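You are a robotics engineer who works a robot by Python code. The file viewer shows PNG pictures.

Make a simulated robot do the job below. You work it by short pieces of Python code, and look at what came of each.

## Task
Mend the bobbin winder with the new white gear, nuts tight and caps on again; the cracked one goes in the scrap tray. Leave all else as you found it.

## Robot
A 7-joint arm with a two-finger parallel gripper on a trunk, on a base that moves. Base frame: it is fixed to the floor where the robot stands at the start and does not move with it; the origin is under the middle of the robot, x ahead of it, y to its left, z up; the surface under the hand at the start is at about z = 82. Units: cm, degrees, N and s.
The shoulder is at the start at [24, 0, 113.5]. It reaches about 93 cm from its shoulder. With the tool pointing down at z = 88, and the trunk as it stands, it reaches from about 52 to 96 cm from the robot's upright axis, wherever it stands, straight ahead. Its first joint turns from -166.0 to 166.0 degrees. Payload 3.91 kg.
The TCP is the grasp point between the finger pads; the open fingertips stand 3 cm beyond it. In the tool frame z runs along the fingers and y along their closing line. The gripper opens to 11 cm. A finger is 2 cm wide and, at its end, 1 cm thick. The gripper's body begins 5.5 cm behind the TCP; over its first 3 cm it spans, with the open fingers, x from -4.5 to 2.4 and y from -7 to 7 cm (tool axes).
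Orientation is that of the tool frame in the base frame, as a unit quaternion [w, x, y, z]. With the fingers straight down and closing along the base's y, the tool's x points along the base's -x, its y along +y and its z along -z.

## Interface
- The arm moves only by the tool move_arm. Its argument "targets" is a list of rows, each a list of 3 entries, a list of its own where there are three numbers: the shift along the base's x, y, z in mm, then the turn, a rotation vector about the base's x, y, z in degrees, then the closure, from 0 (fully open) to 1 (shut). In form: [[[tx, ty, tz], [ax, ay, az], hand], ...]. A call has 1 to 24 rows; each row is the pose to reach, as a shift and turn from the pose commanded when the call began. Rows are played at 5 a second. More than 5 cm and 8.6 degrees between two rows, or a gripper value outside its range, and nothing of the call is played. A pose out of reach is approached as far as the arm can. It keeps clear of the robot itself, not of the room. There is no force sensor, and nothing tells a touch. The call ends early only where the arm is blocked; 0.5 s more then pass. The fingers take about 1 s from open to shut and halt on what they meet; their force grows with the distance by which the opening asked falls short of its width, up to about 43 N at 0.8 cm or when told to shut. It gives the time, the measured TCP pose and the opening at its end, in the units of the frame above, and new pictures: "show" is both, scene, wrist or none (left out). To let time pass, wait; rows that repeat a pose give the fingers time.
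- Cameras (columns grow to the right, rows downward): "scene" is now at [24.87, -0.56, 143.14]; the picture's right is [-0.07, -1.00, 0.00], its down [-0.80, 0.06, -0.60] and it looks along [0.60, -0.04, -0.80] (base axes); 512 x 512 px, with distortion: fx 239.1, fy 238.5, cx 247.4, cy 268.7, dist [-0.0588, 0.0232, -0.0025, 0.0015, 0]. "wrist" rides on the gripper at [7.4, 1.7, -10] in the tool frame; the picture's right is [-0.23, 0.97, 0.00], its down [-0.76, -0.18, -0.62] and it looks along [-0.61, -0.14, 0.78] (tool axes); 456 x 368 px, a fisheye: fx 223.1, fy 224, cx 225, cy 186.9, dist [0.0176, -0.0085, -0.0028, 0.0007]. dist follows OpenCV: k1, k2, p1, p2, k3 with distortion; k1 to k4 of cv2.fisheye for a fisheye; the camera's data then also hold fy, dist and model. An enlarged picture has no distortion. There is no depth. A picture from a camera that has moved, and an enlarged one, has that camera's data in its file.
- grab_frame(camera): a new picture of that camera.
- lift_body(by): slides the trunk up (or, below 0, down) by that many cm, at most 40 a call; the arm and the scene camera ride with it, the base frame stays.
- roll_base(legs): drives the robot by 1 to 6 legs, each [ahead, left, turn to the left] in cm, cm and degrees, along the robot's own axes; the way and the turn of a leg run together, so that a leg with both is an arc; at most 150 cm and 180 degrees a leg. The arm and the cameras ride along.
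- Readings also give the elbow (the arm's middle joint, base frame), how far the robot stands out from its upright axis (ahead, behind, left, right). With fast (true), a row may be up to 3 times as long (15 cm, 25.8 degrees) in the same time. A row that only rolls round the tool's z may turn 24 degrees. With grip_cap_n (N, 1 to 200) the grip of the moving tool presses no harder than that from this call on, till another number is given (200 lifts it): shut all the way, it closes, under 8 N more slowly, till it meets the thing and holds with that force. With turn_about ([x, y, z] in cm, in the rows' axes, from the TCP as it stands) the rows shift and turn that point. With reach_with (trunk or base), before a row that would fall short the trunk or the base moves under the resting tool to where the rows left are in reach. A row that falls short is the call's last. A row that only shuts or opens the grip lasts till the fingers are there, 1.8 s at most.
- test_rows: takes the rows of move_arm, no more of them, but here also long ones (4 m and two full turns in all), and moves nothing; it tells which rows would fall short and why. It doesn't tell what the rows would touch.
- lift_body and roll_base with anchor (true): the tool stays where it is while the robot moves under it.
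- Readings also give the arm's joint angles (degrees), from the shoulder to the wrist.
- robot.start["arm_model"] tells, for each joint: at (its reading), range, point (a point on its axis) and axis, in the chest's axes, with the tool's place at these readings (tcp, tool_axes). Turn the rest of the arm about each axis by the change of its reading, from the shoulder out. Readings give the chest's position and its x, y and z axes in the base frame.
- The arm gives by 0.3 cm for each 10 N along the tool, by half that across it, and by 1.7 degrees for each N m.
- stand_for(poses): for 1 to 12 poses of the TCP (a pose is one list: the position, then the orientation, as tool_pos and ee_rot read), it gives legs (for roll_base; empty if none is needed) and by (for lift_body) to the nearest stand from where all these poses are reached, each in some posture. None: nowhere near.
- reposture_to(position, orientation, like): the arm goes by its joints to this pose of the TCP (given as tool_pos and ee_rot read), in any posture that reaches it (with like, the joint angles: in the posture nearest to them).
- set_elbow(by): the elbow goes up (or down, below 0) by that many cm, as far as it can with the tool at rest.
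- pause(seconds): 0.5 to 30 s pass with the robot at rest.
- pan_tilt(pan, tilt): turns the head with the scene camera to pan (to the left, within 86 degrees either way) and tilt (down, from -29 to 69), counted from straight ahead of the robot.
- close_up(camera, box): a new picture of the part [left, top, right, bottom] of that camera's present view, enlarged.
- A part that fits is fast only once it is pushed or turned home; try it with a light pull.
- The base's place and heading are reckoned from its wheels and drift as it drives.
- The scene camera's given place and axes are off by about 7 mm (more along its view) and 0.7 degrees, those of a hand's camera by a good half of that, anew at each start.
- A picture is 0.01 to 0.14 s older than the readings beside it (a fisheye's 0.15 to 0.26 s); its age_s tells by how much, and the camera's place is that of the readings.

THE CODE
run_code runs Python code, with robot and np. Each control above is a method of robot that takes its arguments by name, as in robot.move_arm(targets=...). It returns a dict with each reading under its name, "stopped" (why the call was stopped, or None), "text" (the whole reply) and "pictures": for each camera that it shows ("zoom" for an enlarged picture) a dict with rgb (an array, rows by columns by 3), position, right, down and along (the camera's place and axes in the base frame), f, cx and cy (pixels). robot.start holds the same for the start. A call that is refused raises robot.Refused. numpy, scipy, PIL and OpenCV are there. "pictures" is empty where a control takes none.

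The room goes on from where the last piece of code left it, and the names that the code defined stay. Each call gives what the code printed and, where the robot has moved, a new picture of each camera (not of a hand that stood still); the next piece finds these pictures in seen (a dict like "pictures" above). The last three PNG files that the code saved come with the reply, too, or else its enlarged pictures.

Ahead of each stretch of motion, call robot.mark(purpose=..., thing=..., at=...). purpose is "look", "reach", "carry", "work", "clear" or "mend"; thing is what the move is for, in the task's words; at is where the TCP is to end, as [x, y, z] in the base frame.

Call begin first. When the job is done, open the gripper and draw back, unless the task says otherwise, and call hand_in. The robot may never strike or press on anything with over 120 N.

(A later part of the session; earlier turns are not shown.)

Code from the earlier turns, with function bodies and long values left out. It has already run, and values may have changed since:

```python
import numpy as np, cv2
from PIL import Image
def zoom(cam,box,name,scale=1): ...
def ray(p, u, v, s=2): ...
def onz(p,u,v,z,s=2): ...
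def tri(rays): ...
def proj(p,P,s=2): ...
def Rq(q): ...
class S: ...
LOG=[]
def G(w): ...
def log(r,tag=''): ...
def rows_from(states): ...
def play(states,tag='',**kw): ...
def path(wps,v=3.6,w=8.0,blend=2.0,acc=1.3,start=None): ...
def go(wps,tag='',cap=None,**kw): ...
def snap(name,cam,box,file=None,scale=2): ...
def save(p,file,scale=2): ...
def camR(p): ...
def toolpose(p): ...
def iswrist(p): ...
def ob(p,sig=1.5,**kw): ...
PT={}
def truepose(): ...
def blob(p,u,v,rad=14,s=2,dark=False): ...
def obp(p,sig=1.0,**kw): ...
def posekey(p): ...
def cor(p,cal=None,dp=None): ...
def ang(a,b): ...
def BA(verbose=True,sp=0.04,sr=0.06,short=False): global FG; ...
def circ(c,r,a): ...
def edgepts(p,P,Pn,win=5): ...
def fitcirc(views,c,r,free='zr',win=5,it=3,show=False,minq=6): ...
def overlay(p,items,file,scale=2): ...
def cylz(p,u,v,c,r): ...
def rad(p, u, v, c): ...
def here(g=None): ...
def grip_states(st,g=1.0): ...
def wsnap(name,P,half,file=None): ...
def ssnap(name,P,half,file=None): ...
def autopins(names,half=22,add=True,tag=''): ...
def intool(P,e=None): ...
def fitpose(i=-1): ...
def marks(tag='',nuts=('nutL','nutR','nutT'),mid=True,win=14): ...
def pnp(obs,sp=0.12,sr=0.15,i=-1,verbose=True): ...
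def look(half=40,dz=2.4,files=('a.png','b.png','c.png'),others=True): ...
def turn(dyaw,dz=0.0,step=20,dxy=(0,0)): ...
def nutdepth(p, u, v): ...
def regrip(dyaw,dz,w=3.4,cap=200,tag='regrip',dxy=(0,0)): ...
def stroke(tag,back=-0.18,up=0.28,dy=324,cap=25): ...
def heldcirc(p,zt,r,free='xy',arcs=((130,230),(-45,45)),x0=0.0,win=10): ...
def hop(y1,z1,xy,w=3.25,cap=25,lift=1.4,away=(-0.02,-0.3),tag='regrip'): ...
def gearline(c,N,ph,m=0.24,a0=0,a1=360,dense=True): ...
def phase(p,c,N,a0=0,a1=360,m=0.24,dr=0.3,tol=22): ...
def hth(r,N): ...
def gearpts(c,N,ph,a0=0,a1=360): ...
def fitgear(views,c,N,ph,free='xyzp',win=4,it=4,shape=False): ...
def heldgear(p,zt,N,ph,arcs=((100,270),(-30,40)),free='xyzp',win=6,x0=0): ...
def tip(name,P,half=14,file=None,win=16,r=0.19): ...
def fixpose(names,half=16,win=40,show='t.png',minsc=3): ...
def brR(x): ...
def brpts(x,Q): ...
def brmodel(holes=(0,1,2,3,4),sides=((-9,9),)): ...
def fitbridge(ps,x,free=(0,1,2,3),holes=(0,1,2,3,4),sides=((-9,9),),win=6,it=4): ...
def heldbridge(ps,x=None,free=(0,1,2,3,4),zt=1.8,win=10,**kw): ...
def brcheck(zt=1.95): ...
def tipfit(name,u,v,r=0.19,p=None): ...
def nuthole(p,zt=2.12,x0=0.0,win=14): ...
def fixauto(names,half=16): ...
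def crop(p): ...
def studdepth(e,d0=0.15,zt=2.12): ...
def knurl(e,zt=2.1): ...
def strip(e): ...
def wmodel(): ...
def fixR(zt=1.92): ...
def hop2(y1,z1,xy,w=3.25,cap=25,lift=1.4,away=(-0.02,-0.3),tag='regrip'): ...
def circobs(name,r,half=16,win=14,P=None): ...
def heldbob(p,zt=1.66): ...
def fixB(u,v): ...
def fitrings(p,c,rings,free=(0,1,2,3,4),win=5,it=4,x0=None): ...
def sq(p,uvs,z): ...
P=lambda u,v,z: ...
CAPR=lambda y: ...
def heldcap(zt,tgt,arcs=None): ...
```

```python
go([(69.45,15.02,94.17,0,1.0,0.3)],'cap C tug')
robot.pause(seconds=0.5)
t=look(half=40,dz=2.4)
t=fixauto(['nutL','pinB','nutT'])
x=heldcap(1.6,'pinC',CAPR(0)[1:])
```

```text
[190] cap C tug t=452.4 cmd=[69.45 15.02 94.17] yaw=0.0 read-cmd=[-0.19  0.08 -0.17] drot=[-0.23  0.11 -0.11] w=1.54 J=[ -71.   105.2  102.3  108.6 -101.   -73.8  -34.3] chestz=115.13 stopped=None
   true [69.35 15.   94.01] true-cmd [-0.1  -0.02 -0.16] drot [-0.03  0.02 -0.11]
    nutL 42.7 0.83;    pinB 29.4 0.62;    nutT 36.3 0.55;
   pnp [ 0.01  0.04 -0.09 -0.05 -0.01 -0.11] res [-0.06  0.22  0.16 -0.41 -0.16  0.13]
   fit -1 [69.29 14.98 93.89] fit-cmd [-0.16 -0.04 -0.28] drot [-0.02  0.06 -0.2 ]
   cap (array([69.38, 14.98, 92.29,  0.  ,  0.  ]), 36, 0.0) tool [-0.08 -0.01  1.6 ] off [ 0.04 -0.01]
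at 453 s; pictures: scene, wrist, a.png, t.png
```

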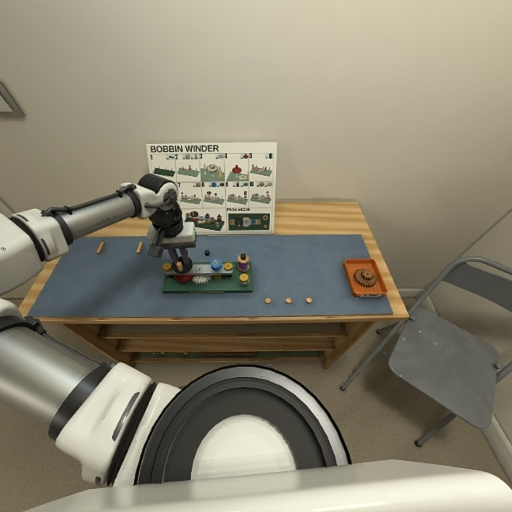

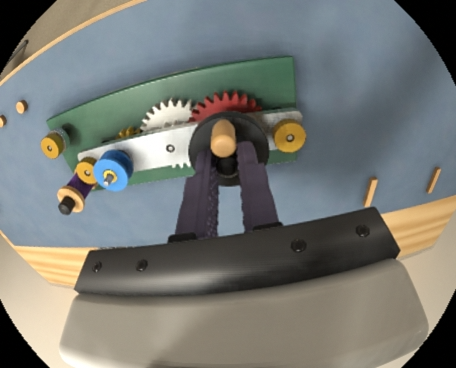

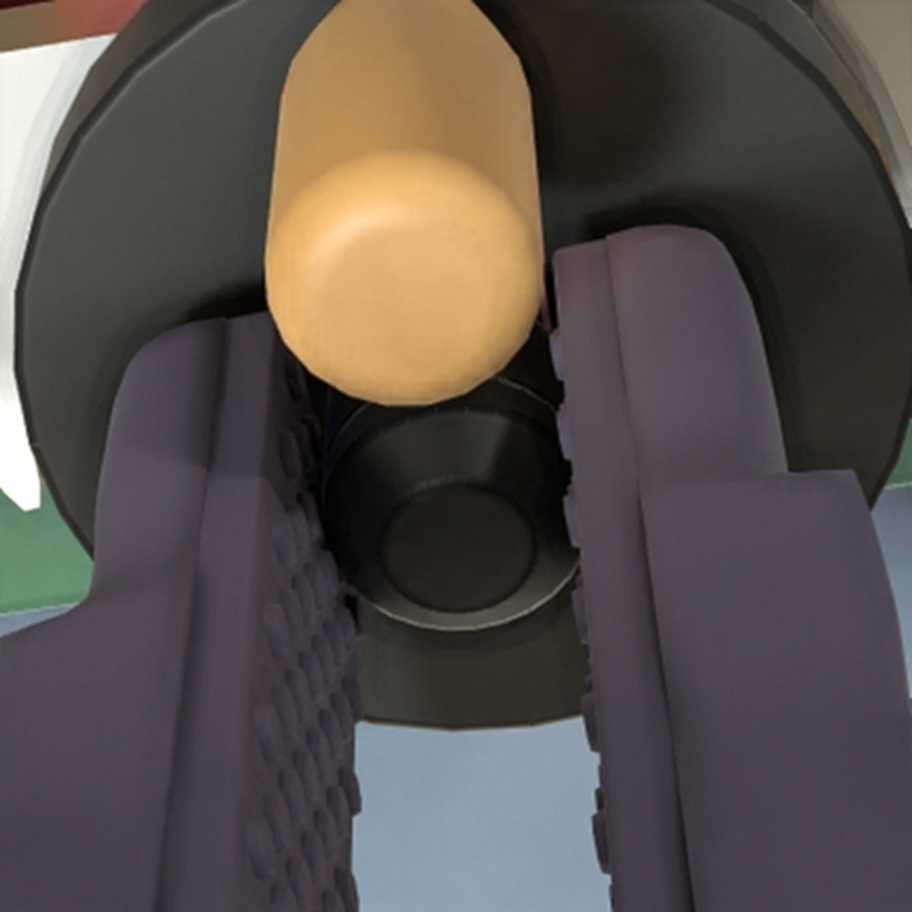

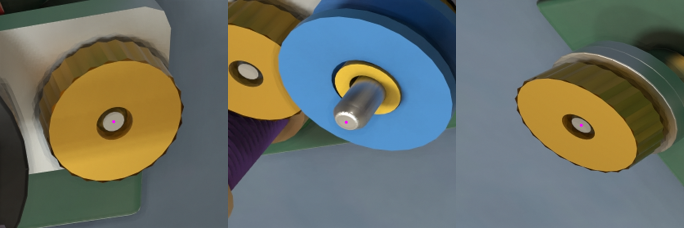

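```python
robot.mark(purpose='clear',thing='crank cap',at=[69.45,15.02,96.5])
play([here(G(3.0))],'open')
robot.mark(purpose='reach',thing='bobbin cap',at=[79.2,9.1,85.97])
go([(69.45,15.02,96.8,0,G(3.0),2.0),(79.2,9.08,96.3,0,G(3.0),2.6),(79.2,9.08,88.8,0,G(3.0),2.0)],'above cap B 2',blend=1.0)
robot.pause(seconds=0.5)
t,_=truepose()
p=wsnap('cap',[79.07,9.06,83.8],36,'a.png')
r=fitrings(p,[79.07,9.06,84.32],CAPR(0),free=(0,1),win=16,it=6); print(r,r[0][:3]-t)
x=r[0]; overlay(p,[np.r_[x[:3],0.44],np.r_[x[:2],82.74,0.8]],'a.png')
```

```text
[191] open t=453.8 cmd=[69.45 15.02 94.17] yaw=0.0 read-cmd=[-0.13  0.11  0.07] drot=[-0.11  0.11 -0.11] w=3.03 J=[ -71.   105.3  102.1  108.6 -101.1  -74.   -34.3] chestz=115.17 stopped=None
[192] above cap B 2 t=456.3 cmd=[79.2   9.08 88.8 ] yaw=0.0 read-cmd=[ 0.06 -0.05 -0.11] drot=[-0.23  0.11 -0.11] w=3.03 J=[-51.9  97.6 106.8  89.  -98.3 -73.5 -34.7] chestz=115.29 stopped=None
   true [79.24  9.05 88.79] true-cmd [ 0.04 -0.03 -0.01] drot [-0.08 -0.02 -0.15]
(array([79.09,  9.05, 84.32,  0.  ,  0.  ]), 72, 0.49) [-0.14  0.   -4.47]
at 457 s; pictures: scene, wrist, a.png
```

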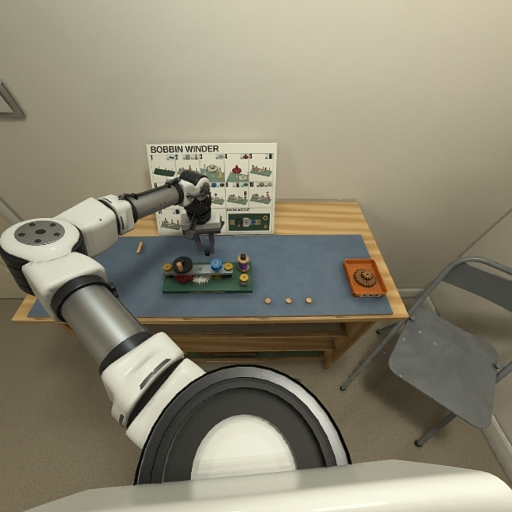

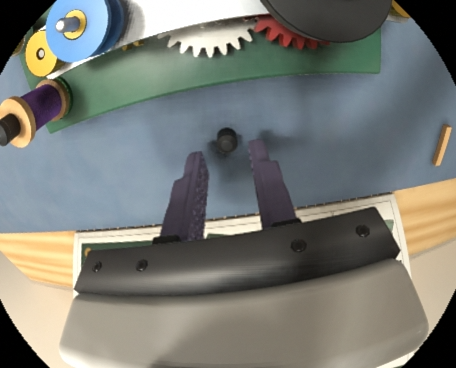

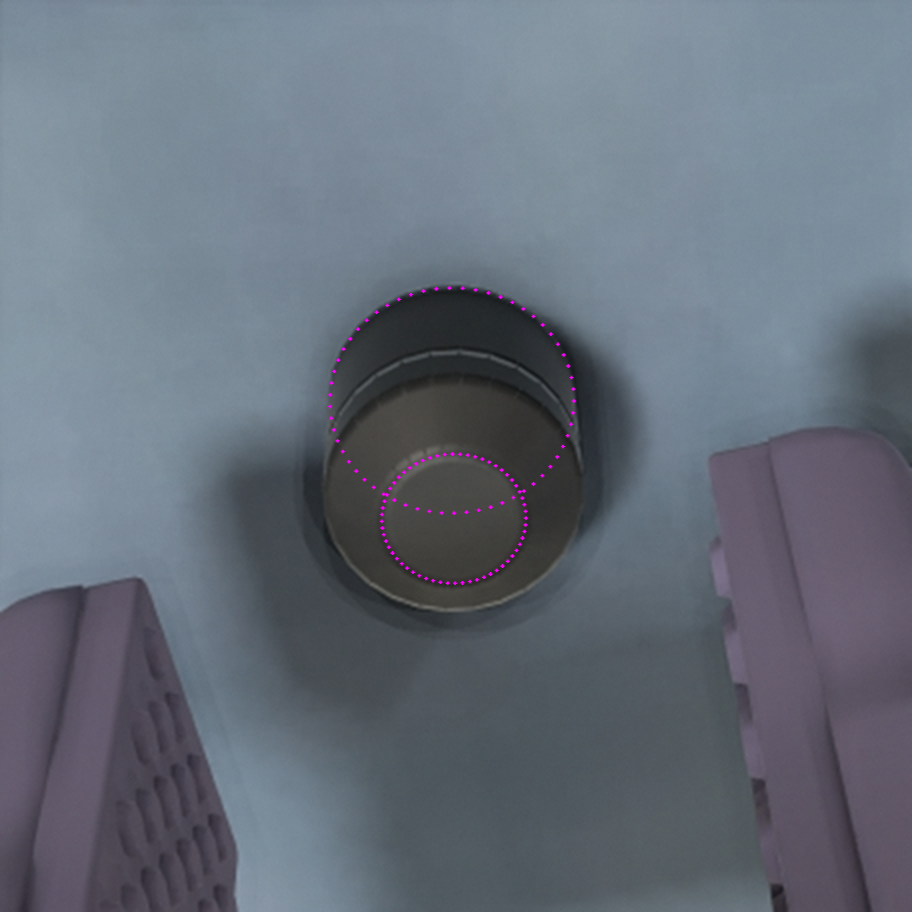

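```python
go([(79.14,9.07,85.97,0,G(3.0),1.2)],'at cap B 2')
play([here(1.0),here(1.0),here(1.0)],'grip cap B 2',grip_cap_n=32)
robot.mark(purpose='carry',thing='bobbin cap',at=[68.86,5.42,93.9])
if 1.4<LOG[-1]['w']<1.65:
    go([(79.14,9.07,87.0,0,1.0,0.8),(76.0,8.0,95.0,0,1.0,2.0),(68.87,5.38,96.2,0,1.0,1.6),(68.87,5.38,95.25,0,1.0,0.6)],'cap B over pin',blend=2.0)
    robot.pause(seconds=0.5)
    t=look(half=40,dz=2.4)
    t=fixauto(['nutR','nutT','mid'])
    for zt in (1.52,1.6,1.68): x=heldcap(zt,'pinB')
```

```text
[193] at cap B 2 t=458.1 cmd=[79.14  9.07 85.97] yaw=0.0 read-cmd=[-0.18  0.12 -0.04] drot=[-0.23  0.11 -0.11] w=3.03 J=[-51.3  96.  109.2  88.6 -97.  -71.1 -35. ] chestz=115.13 stopped=None
[194] grip cap B 2 t=460.3 cmd=[79.14  9.07 85.97] yaw=0.0 read-cmd=[-0.21  0.12 -0.05] drot=[-0.23  0.11 -0.11] w=1.49 J=[-51.4  96.  109.2  88.7 -96.9 -71.1 -35. ] chestz=115.13 stopped=None
[195] cap B over pin t=463.1 cmd=[68.87  5.38 95.25] yaw=0.0 read-cmd=[-0.14 -0.01 -0.1 ] drot=[-0.23  0.11 -0.11] w=1.49 J=[ -62.5  107.6  100.5  114.1 -102.4  -73.6  -48.1] chestz=114.74 stopped=None
   true [68.71  5.24 95.11] true-cmd [-0.16 -0.14 -0.14] drot [-0.04  0.03 -0.13]
    nutR 40.2 0.79;    nutT 42.0 0.73;    mid 6.4 0.67;
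   pnp [-0.04  0.03  0.11 -0.    0.04 -0.01] res [ 0.21  0.87  0.03 -0.2  -0.2  -0.69]
   fit -1 [68.7   5.28 95.09] fit-cmd [-0.17 -0.1  -0.16] drot [-0.08  0.06 -0.02]
   cap (array([68.77,  5.26, 93.57,  0.  ,  0.  ]), 72, 0.26) tool [-0.07 -0.02  1.52] off [ 0.05 -0.15]
   cap (array([68.82,  5.25, 93.49,  0.  ,  0.  ]), 71, 0.51) tool [-0.12 -0.03  1.6 ] off [ 0.1  -0.16]
   cap (array([68.86,  5.25, 93.41,  0.  ,  0.  ]), 72, 1.31) tool [-0.15 -0.03  1.68] off [ 0.14 -0.16]
at 464 s; pictures: scene, wrist, a.png, t.png
```

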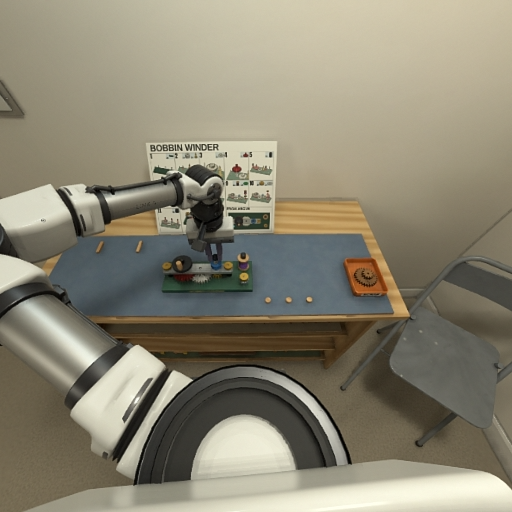

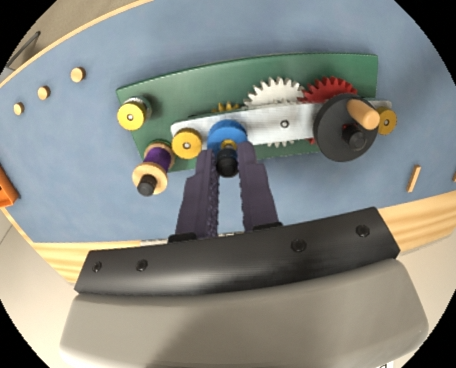

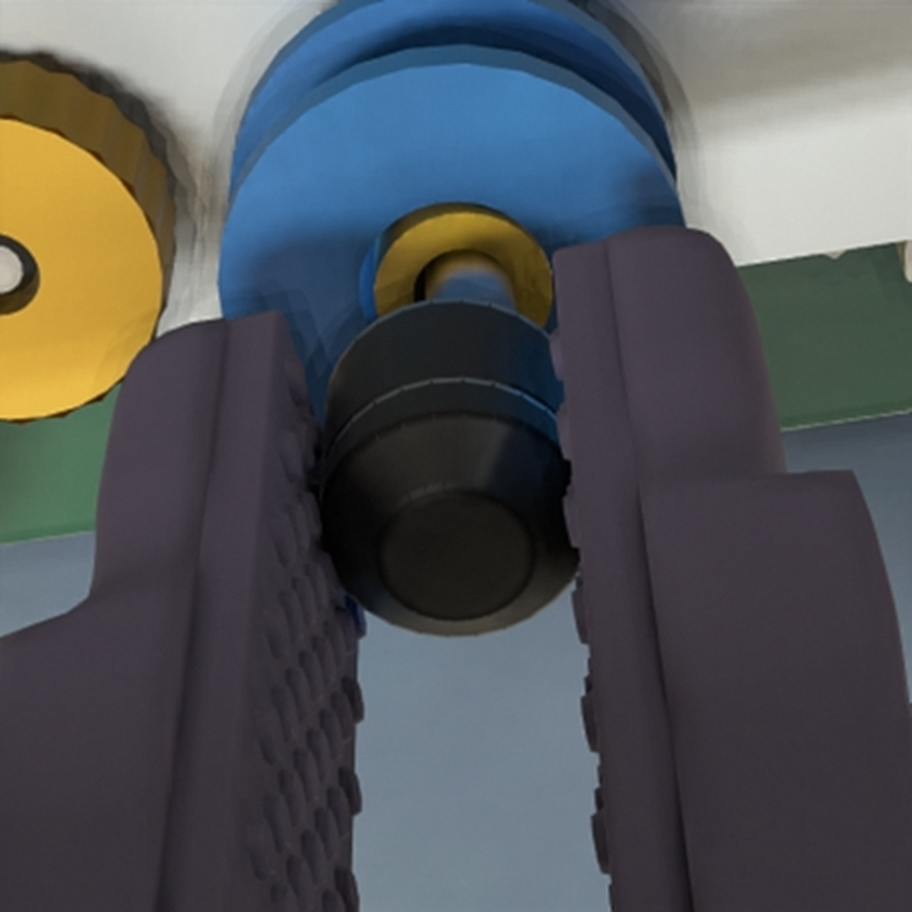

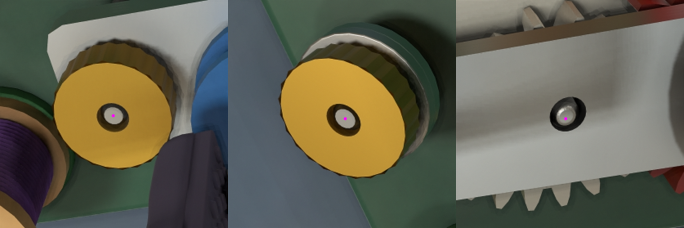

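```python
go([(68.85,5.52,95.1,0,1.0,0.2),(68.85,5.5,94.45,0,1.0,0.3)],'cap B enter',blend=0.05)
robot.pause(seconds=0.5)
t=look(half=40,dz=2.4)
t=fixauto(['nutR','nutT','nutL'])
x=heldcap(1.5,'pinB')
```

```text
[196] cap B enter t=464.6 cmd=[68.85  5.5  94.45] yaw=0.0 read-cmd=[-0.2  -0.03 -0.07] drot=[-0.23  0.11 -0.23] w=1.49 J=[ -62.4  106.9  101.3  114.2 -101.4  -73.1  -48.2] chestz=114.74 stopped=None
   true [68.68  5.35 94.26] true-cmd [-0.17 -0.15 -0.19] drot [-0.19  0.   -0.26]
    nutR 41.6 0.86;    nutT 42.5 0.87;    nutL 38.2 0.52;
   pnp [ 0.06 -0.   -0.01 -0.02  0.06  0.03] res [-0.05 -0.21  0.02  0.09  0.08  0.11]
   fit -1 [68.66  5.42 94.28] fit-cmd [-0.19 -0.08 -0.17] drot [-0.13 -0.   -0.27]
   cap (array([68.71,  5.4 , 92.78,  0.  ,  0.  ]), 71, 0.49) tool [-0.05 -0.02  1.5 ] off [-0.01 -0.01]
at 465 s; pictures: scene, wrist, a.png, t.png
```

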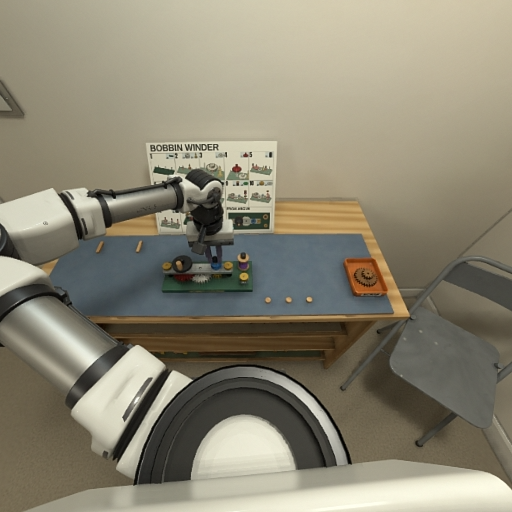

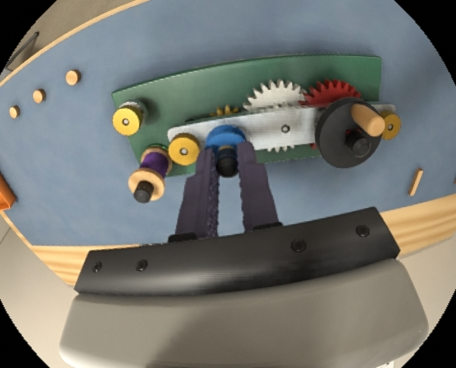

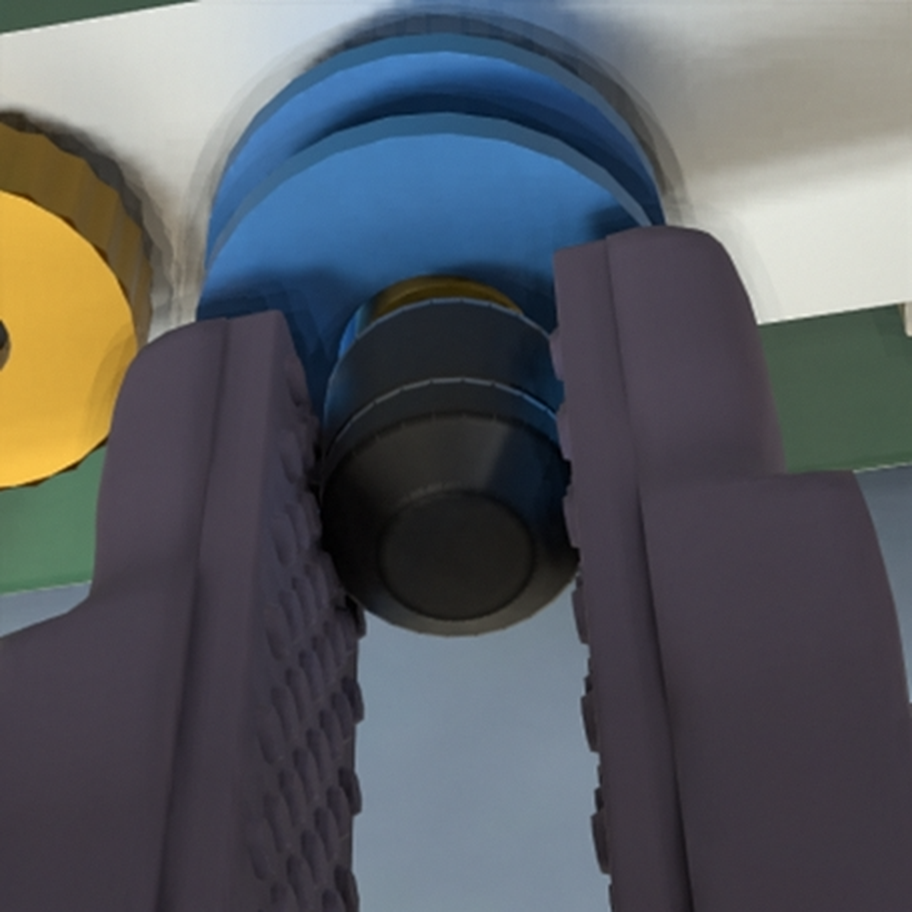

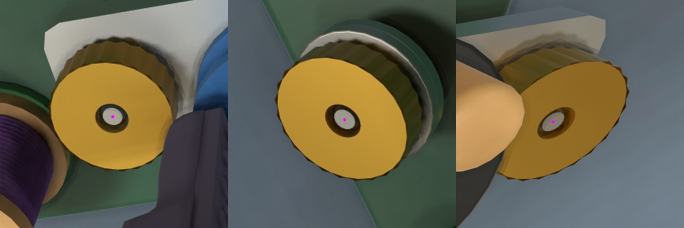

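```python
robot.mark(purpose='work',thing='bobbin cap',at=[68.86,5.5,93.82])
go([(68.86,5.5,93.33,0,1.0,0.3)],'cap B press')
robot.pause(seconds=0.5)
t=look(half=40,dz=2.4)
t=fixauto(['nutR','nutT','nutL'])
x=heldcap(1.5,'pinB')
if x[2]<92.38:
    go([(68.86,5.5,t[2]+0.32,0,1.0,0.3)],'cap B tug')
    robot.pause(seconds=0.5)
    t=look(half=40,dz=2.4)
    t=fixauto(['nutR','nutT','nutL'])
    x=heldcap(1.5,'pinB')
```

```text
[197] cap B press t=466.1 cmd=[68.86  5.5  93.33] yaw=0.0 read-cmd=[0.   0.03 0.48] drot=[-0.23  0.11 -0.11] w=1.49 J=[ -62.1  107.   102.4  114.1 -101.1  -72.1  -48.3] chestz=114.94 stopped=None
   true [68.75  5.46 93.79] true-cmd [-0.11 -0.04  0.46] drot [-0.06 -0.17 -0.19]
    nutR 40.7 0.86;    nutT 42.1 0.84;    nutL 37.2 0.63;
   pnp [-0.04  0.03 -0.03 -0.04 -0.03 -0.02] res [ 0.19 -0.09 -0.17  0.03 -0.05  0.03]
   fit -1 [68.71  5.42 93.77] fit-cmd [-0.15 -0.08  0.44] drot [-0.1  -0.14 -0.21]
   cap (array([68.77,  5.4 , 92.27,  0.  ,  0.  ]), 72, 0.54) tool [-0.05 -0.02  1.5 ] off [ 0.05 -0.01]
[198] cap B tug t=467.4 cmd=[68.86  5.5  94.09] yaw=0.0 read-cmd=[ 0.01  0.03 -0.28] drot=[-0.23  0.11 -0.23] w=1.49 J=[ -62.2  106.9  102.2  114.1 -101.3  -72.3  -48.1] chestz=114.79 stopped=None
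   true [68.85  5.44 93.77] true-cmd [-0.01 -0.06 -0.32] drot [-0.15  0.14 -0.19]
    nutR 40.8 0.76;    nutT 42.6 0.77;    nutL 37.5 0.61;
   pnp [-0.03  0.06 -0.04 -0.1  -0.01  0.01] res [ 0.28  0.08 -0.26 -0.15 -0.05 -0.  ]
   fit -1 [68.74  5.42 93.77] fit-cmd [-0.12 -0.08 -0.32] drot [-0.19  0.19 -0.23]
   cap (array([68.78,  5.4 , 92.27,  0.  ,  0.  ]), 72, 0.48) tool [-0.05 -0.02  1.5 ] off [ 0.06 -0.01]
at 468 s; pictures: scene, wrist, a.png, t.png
```

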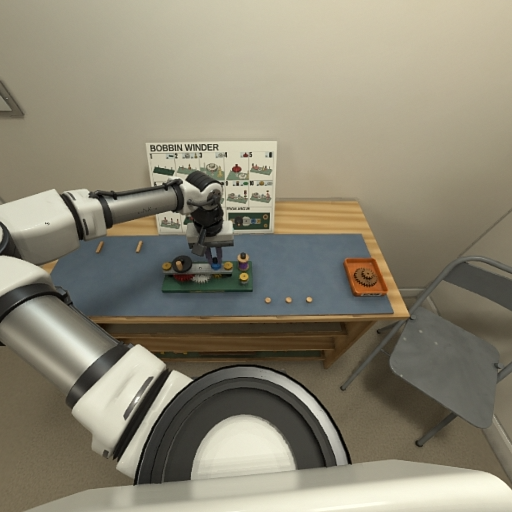

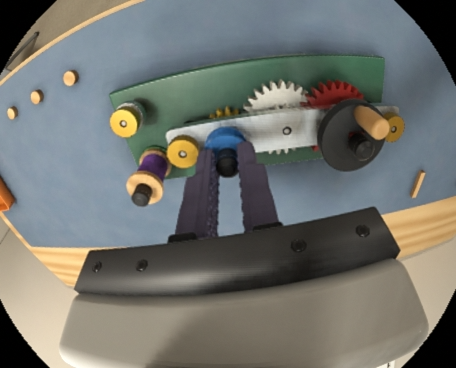

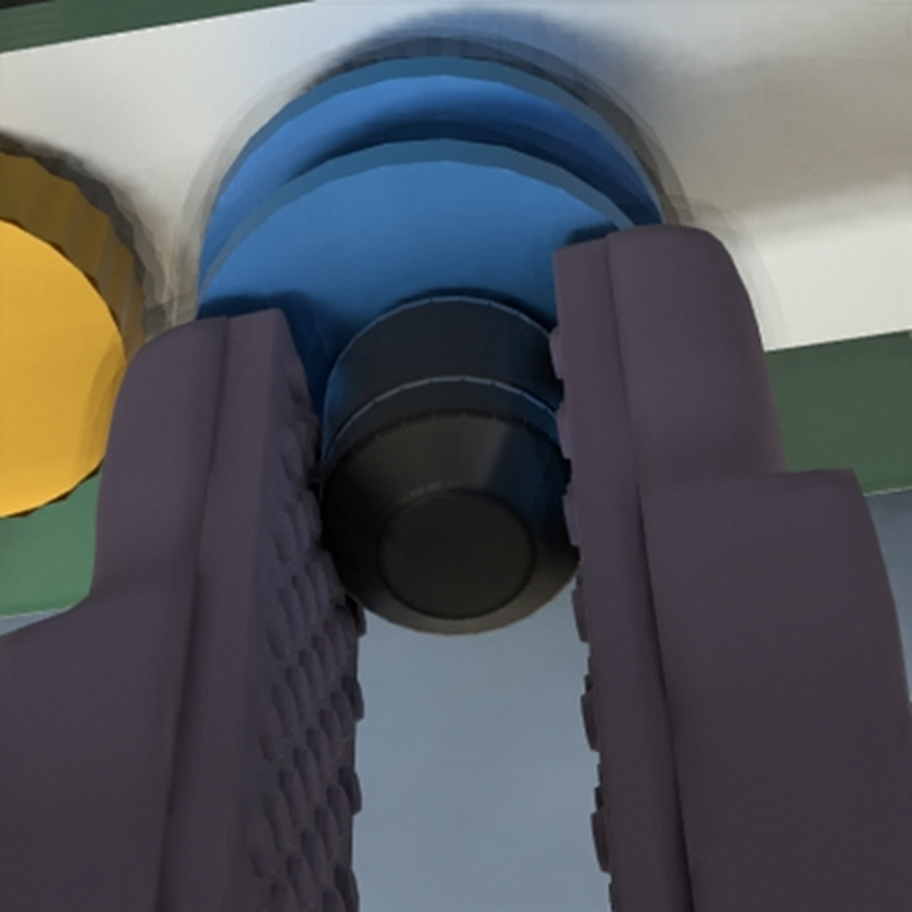

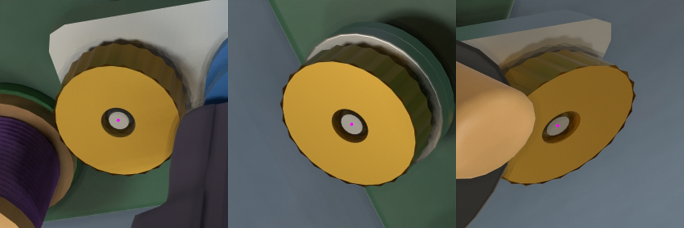

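```python
robot.mark(purpose='clear',thing='bobbin winder',at=[63,20,110])
play([here(G(3.0))],'open')
go([(68.86,5.5,99.0,0,G(3.0),2.2),(63,20,110,0,0.0,3.4)],'draw back',blend=2.0)
robot.pause(seconds=0.5)
t,_=truepose()
ps=ssnap('sW',[69,9,86],62)
im=Image.fromarray(ps['rgb']).resize((1024,1024),Image.LANCZOS); im.save('a.png')
pw=wsnap('wW',[69,9,87],75,'b.png')
pt=ssnap('sT',[64.9,-40,83.5],30,'c.png')
for n in ('capC','capB'):
    p=wsnap('f_'+n,PT[n],14); 
    print(n,fitcirc([(p,0,360)],PT[n],0.44,'xy',win=16,it=5))
```

```text
[199] open t=468.8 cmd=[68.86  5.5  94.09] yaw=0.0 read-cmd=[-0.1   0.17  0.  ] drot=[-0.23  0.11 -0.11] w=2.99 J=[ -62.4  107.   101.9  114.  -101.5  -72.5  -47.9] chestz=114.83 stopped=None
[200] draw back t=471.2 cmd=[ 63.  20. 110.] yaw=0.0 read-cmd=[-0.1  -0.02  0.22] drot=[ 0.   -0.23 -0.11] w=10.98 J=[ -86.8  109.8   79.4  111.7 -112.2  -91.8  -26.9] chestz=115.17 stopped=None
   true [ 62.91  19.91 110.12] true-cmd [-0.09 -0.09  0.12] drot [ 0.06 -0.2  -0.24]
capC (array([69.35, 15.06, 92.31,  0.44]), 90, 1.19)
capB (array([68.77,  5.48, 92.32,  0.44]), 89, 0.84)
at 472 s; pictures: scene, wrist, a.png, b.png, c.png
```

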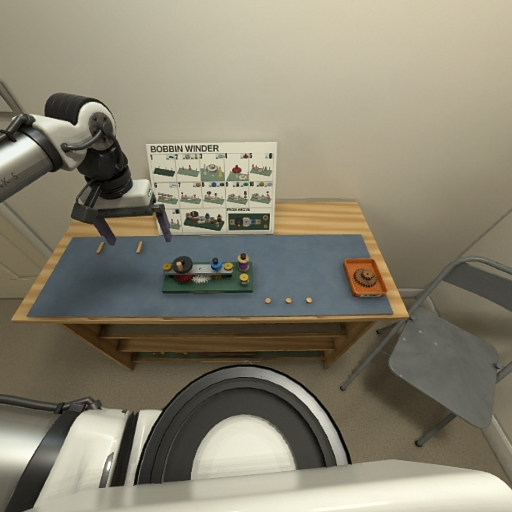

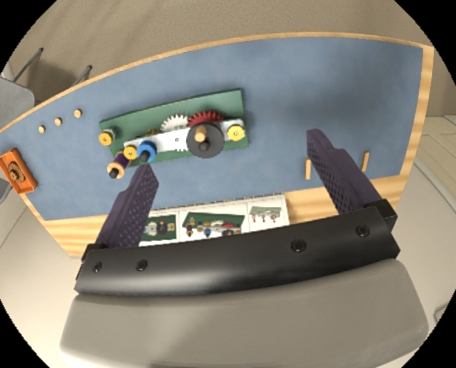

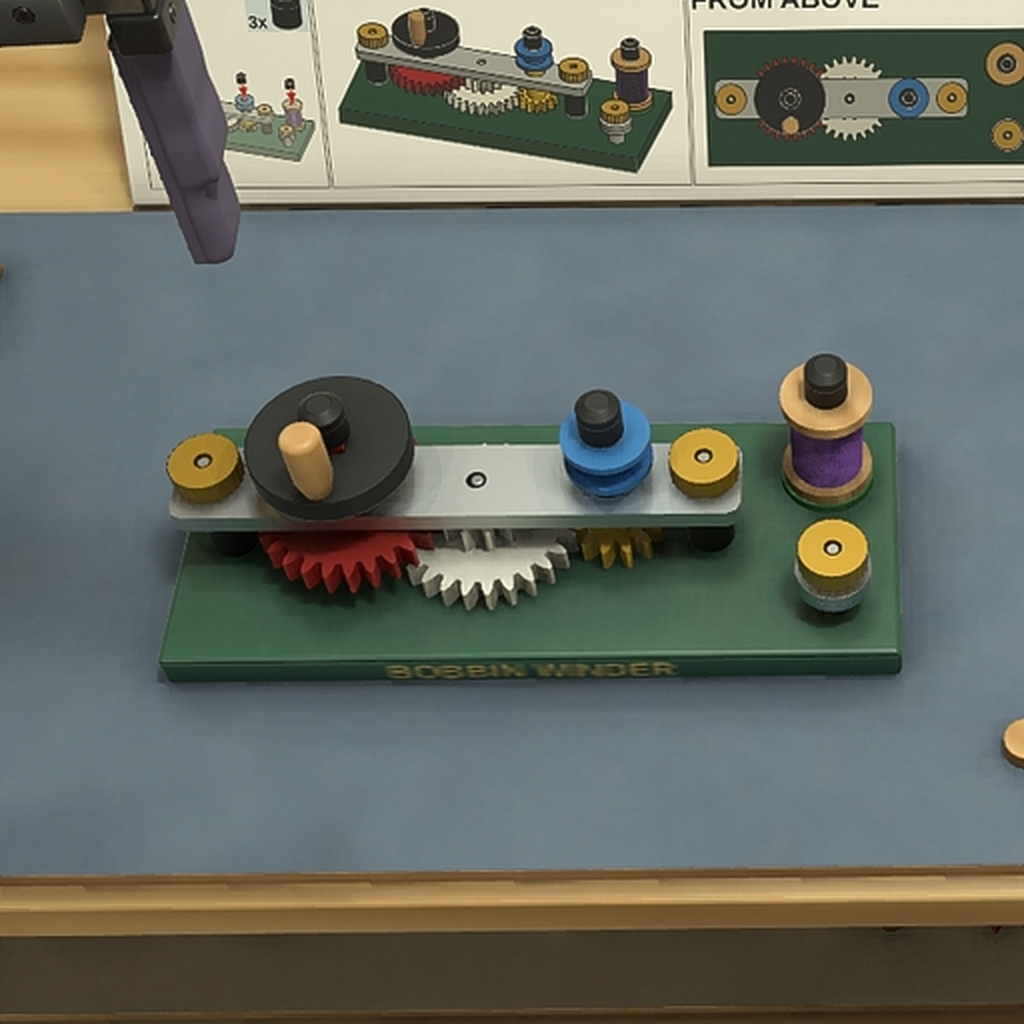

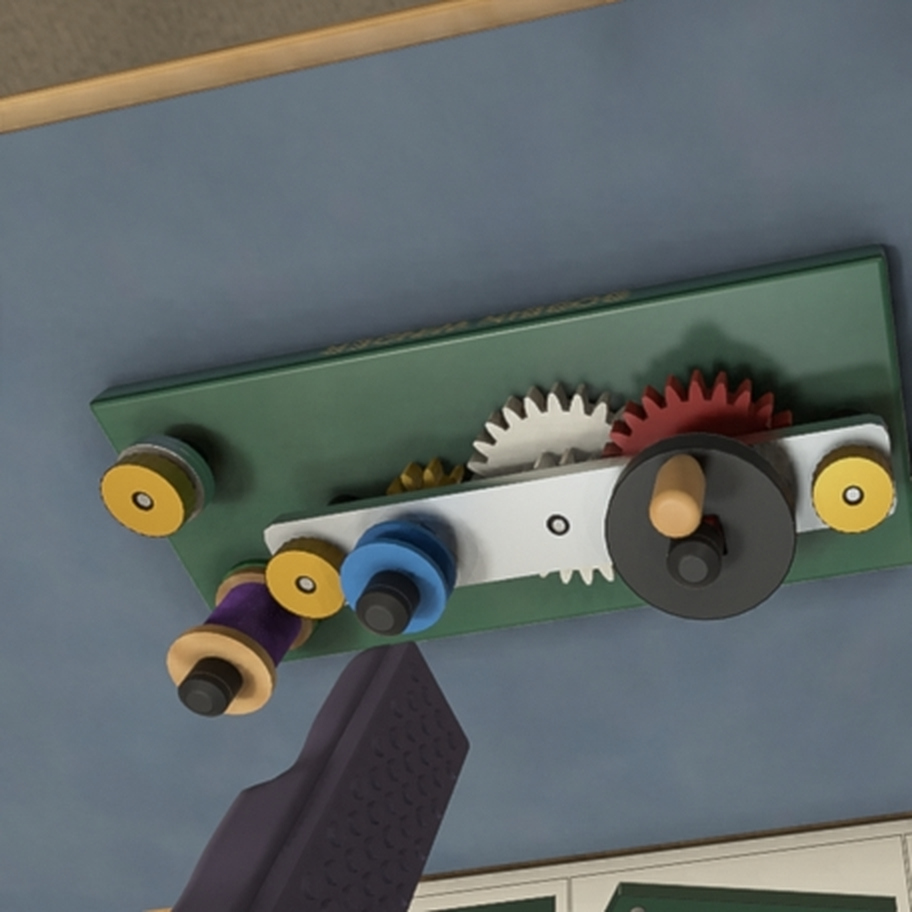

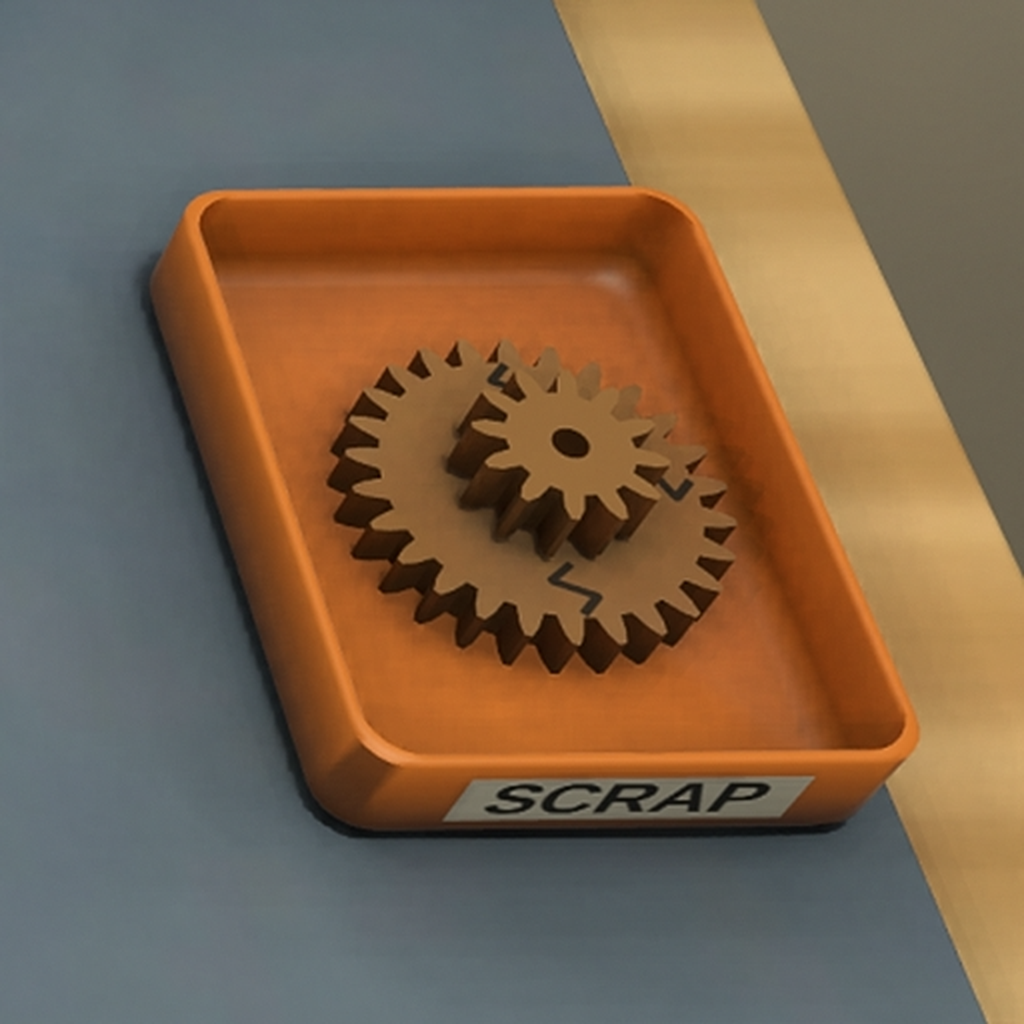

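```python
p0=robot.start['pictures']['scene']; p1=robot.grab_frame(camera='scene')['pictures']['scene']
def topview(p):
    xs=np.linspace(95,50,270); ys=np.linspace(65,-55,720); X,Y=np.meshgrid(xs,ys,indexing='ij')
    uv=proj(cor(p),np.c_[X.ravel(),Y.ravel(),np.full(X.size,83.2)],1).reshape(270,720,2).astype(np.float32)
    return cv2.remap(p['rgb'],uv[...,0],uv[...,1],cv2.INTER_CUBIC)
Image.fromarray(np.vstack([topview(p0),topview(p1)])).resize((1200,900),Image.LANCZOS).save('a.png')
```

```text
at 472 s; pictures: a.png
```

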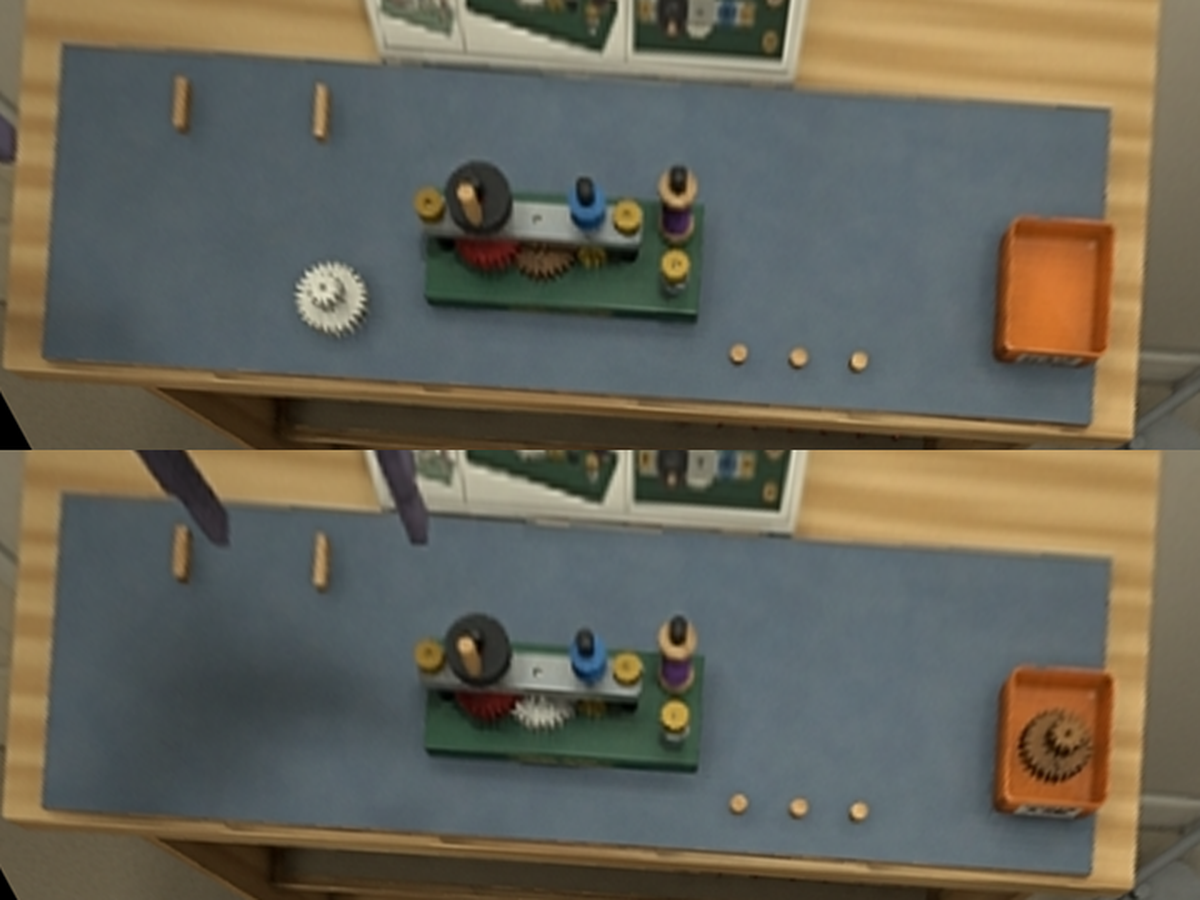

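Request:
hand_in()

```text
Handed in.
```

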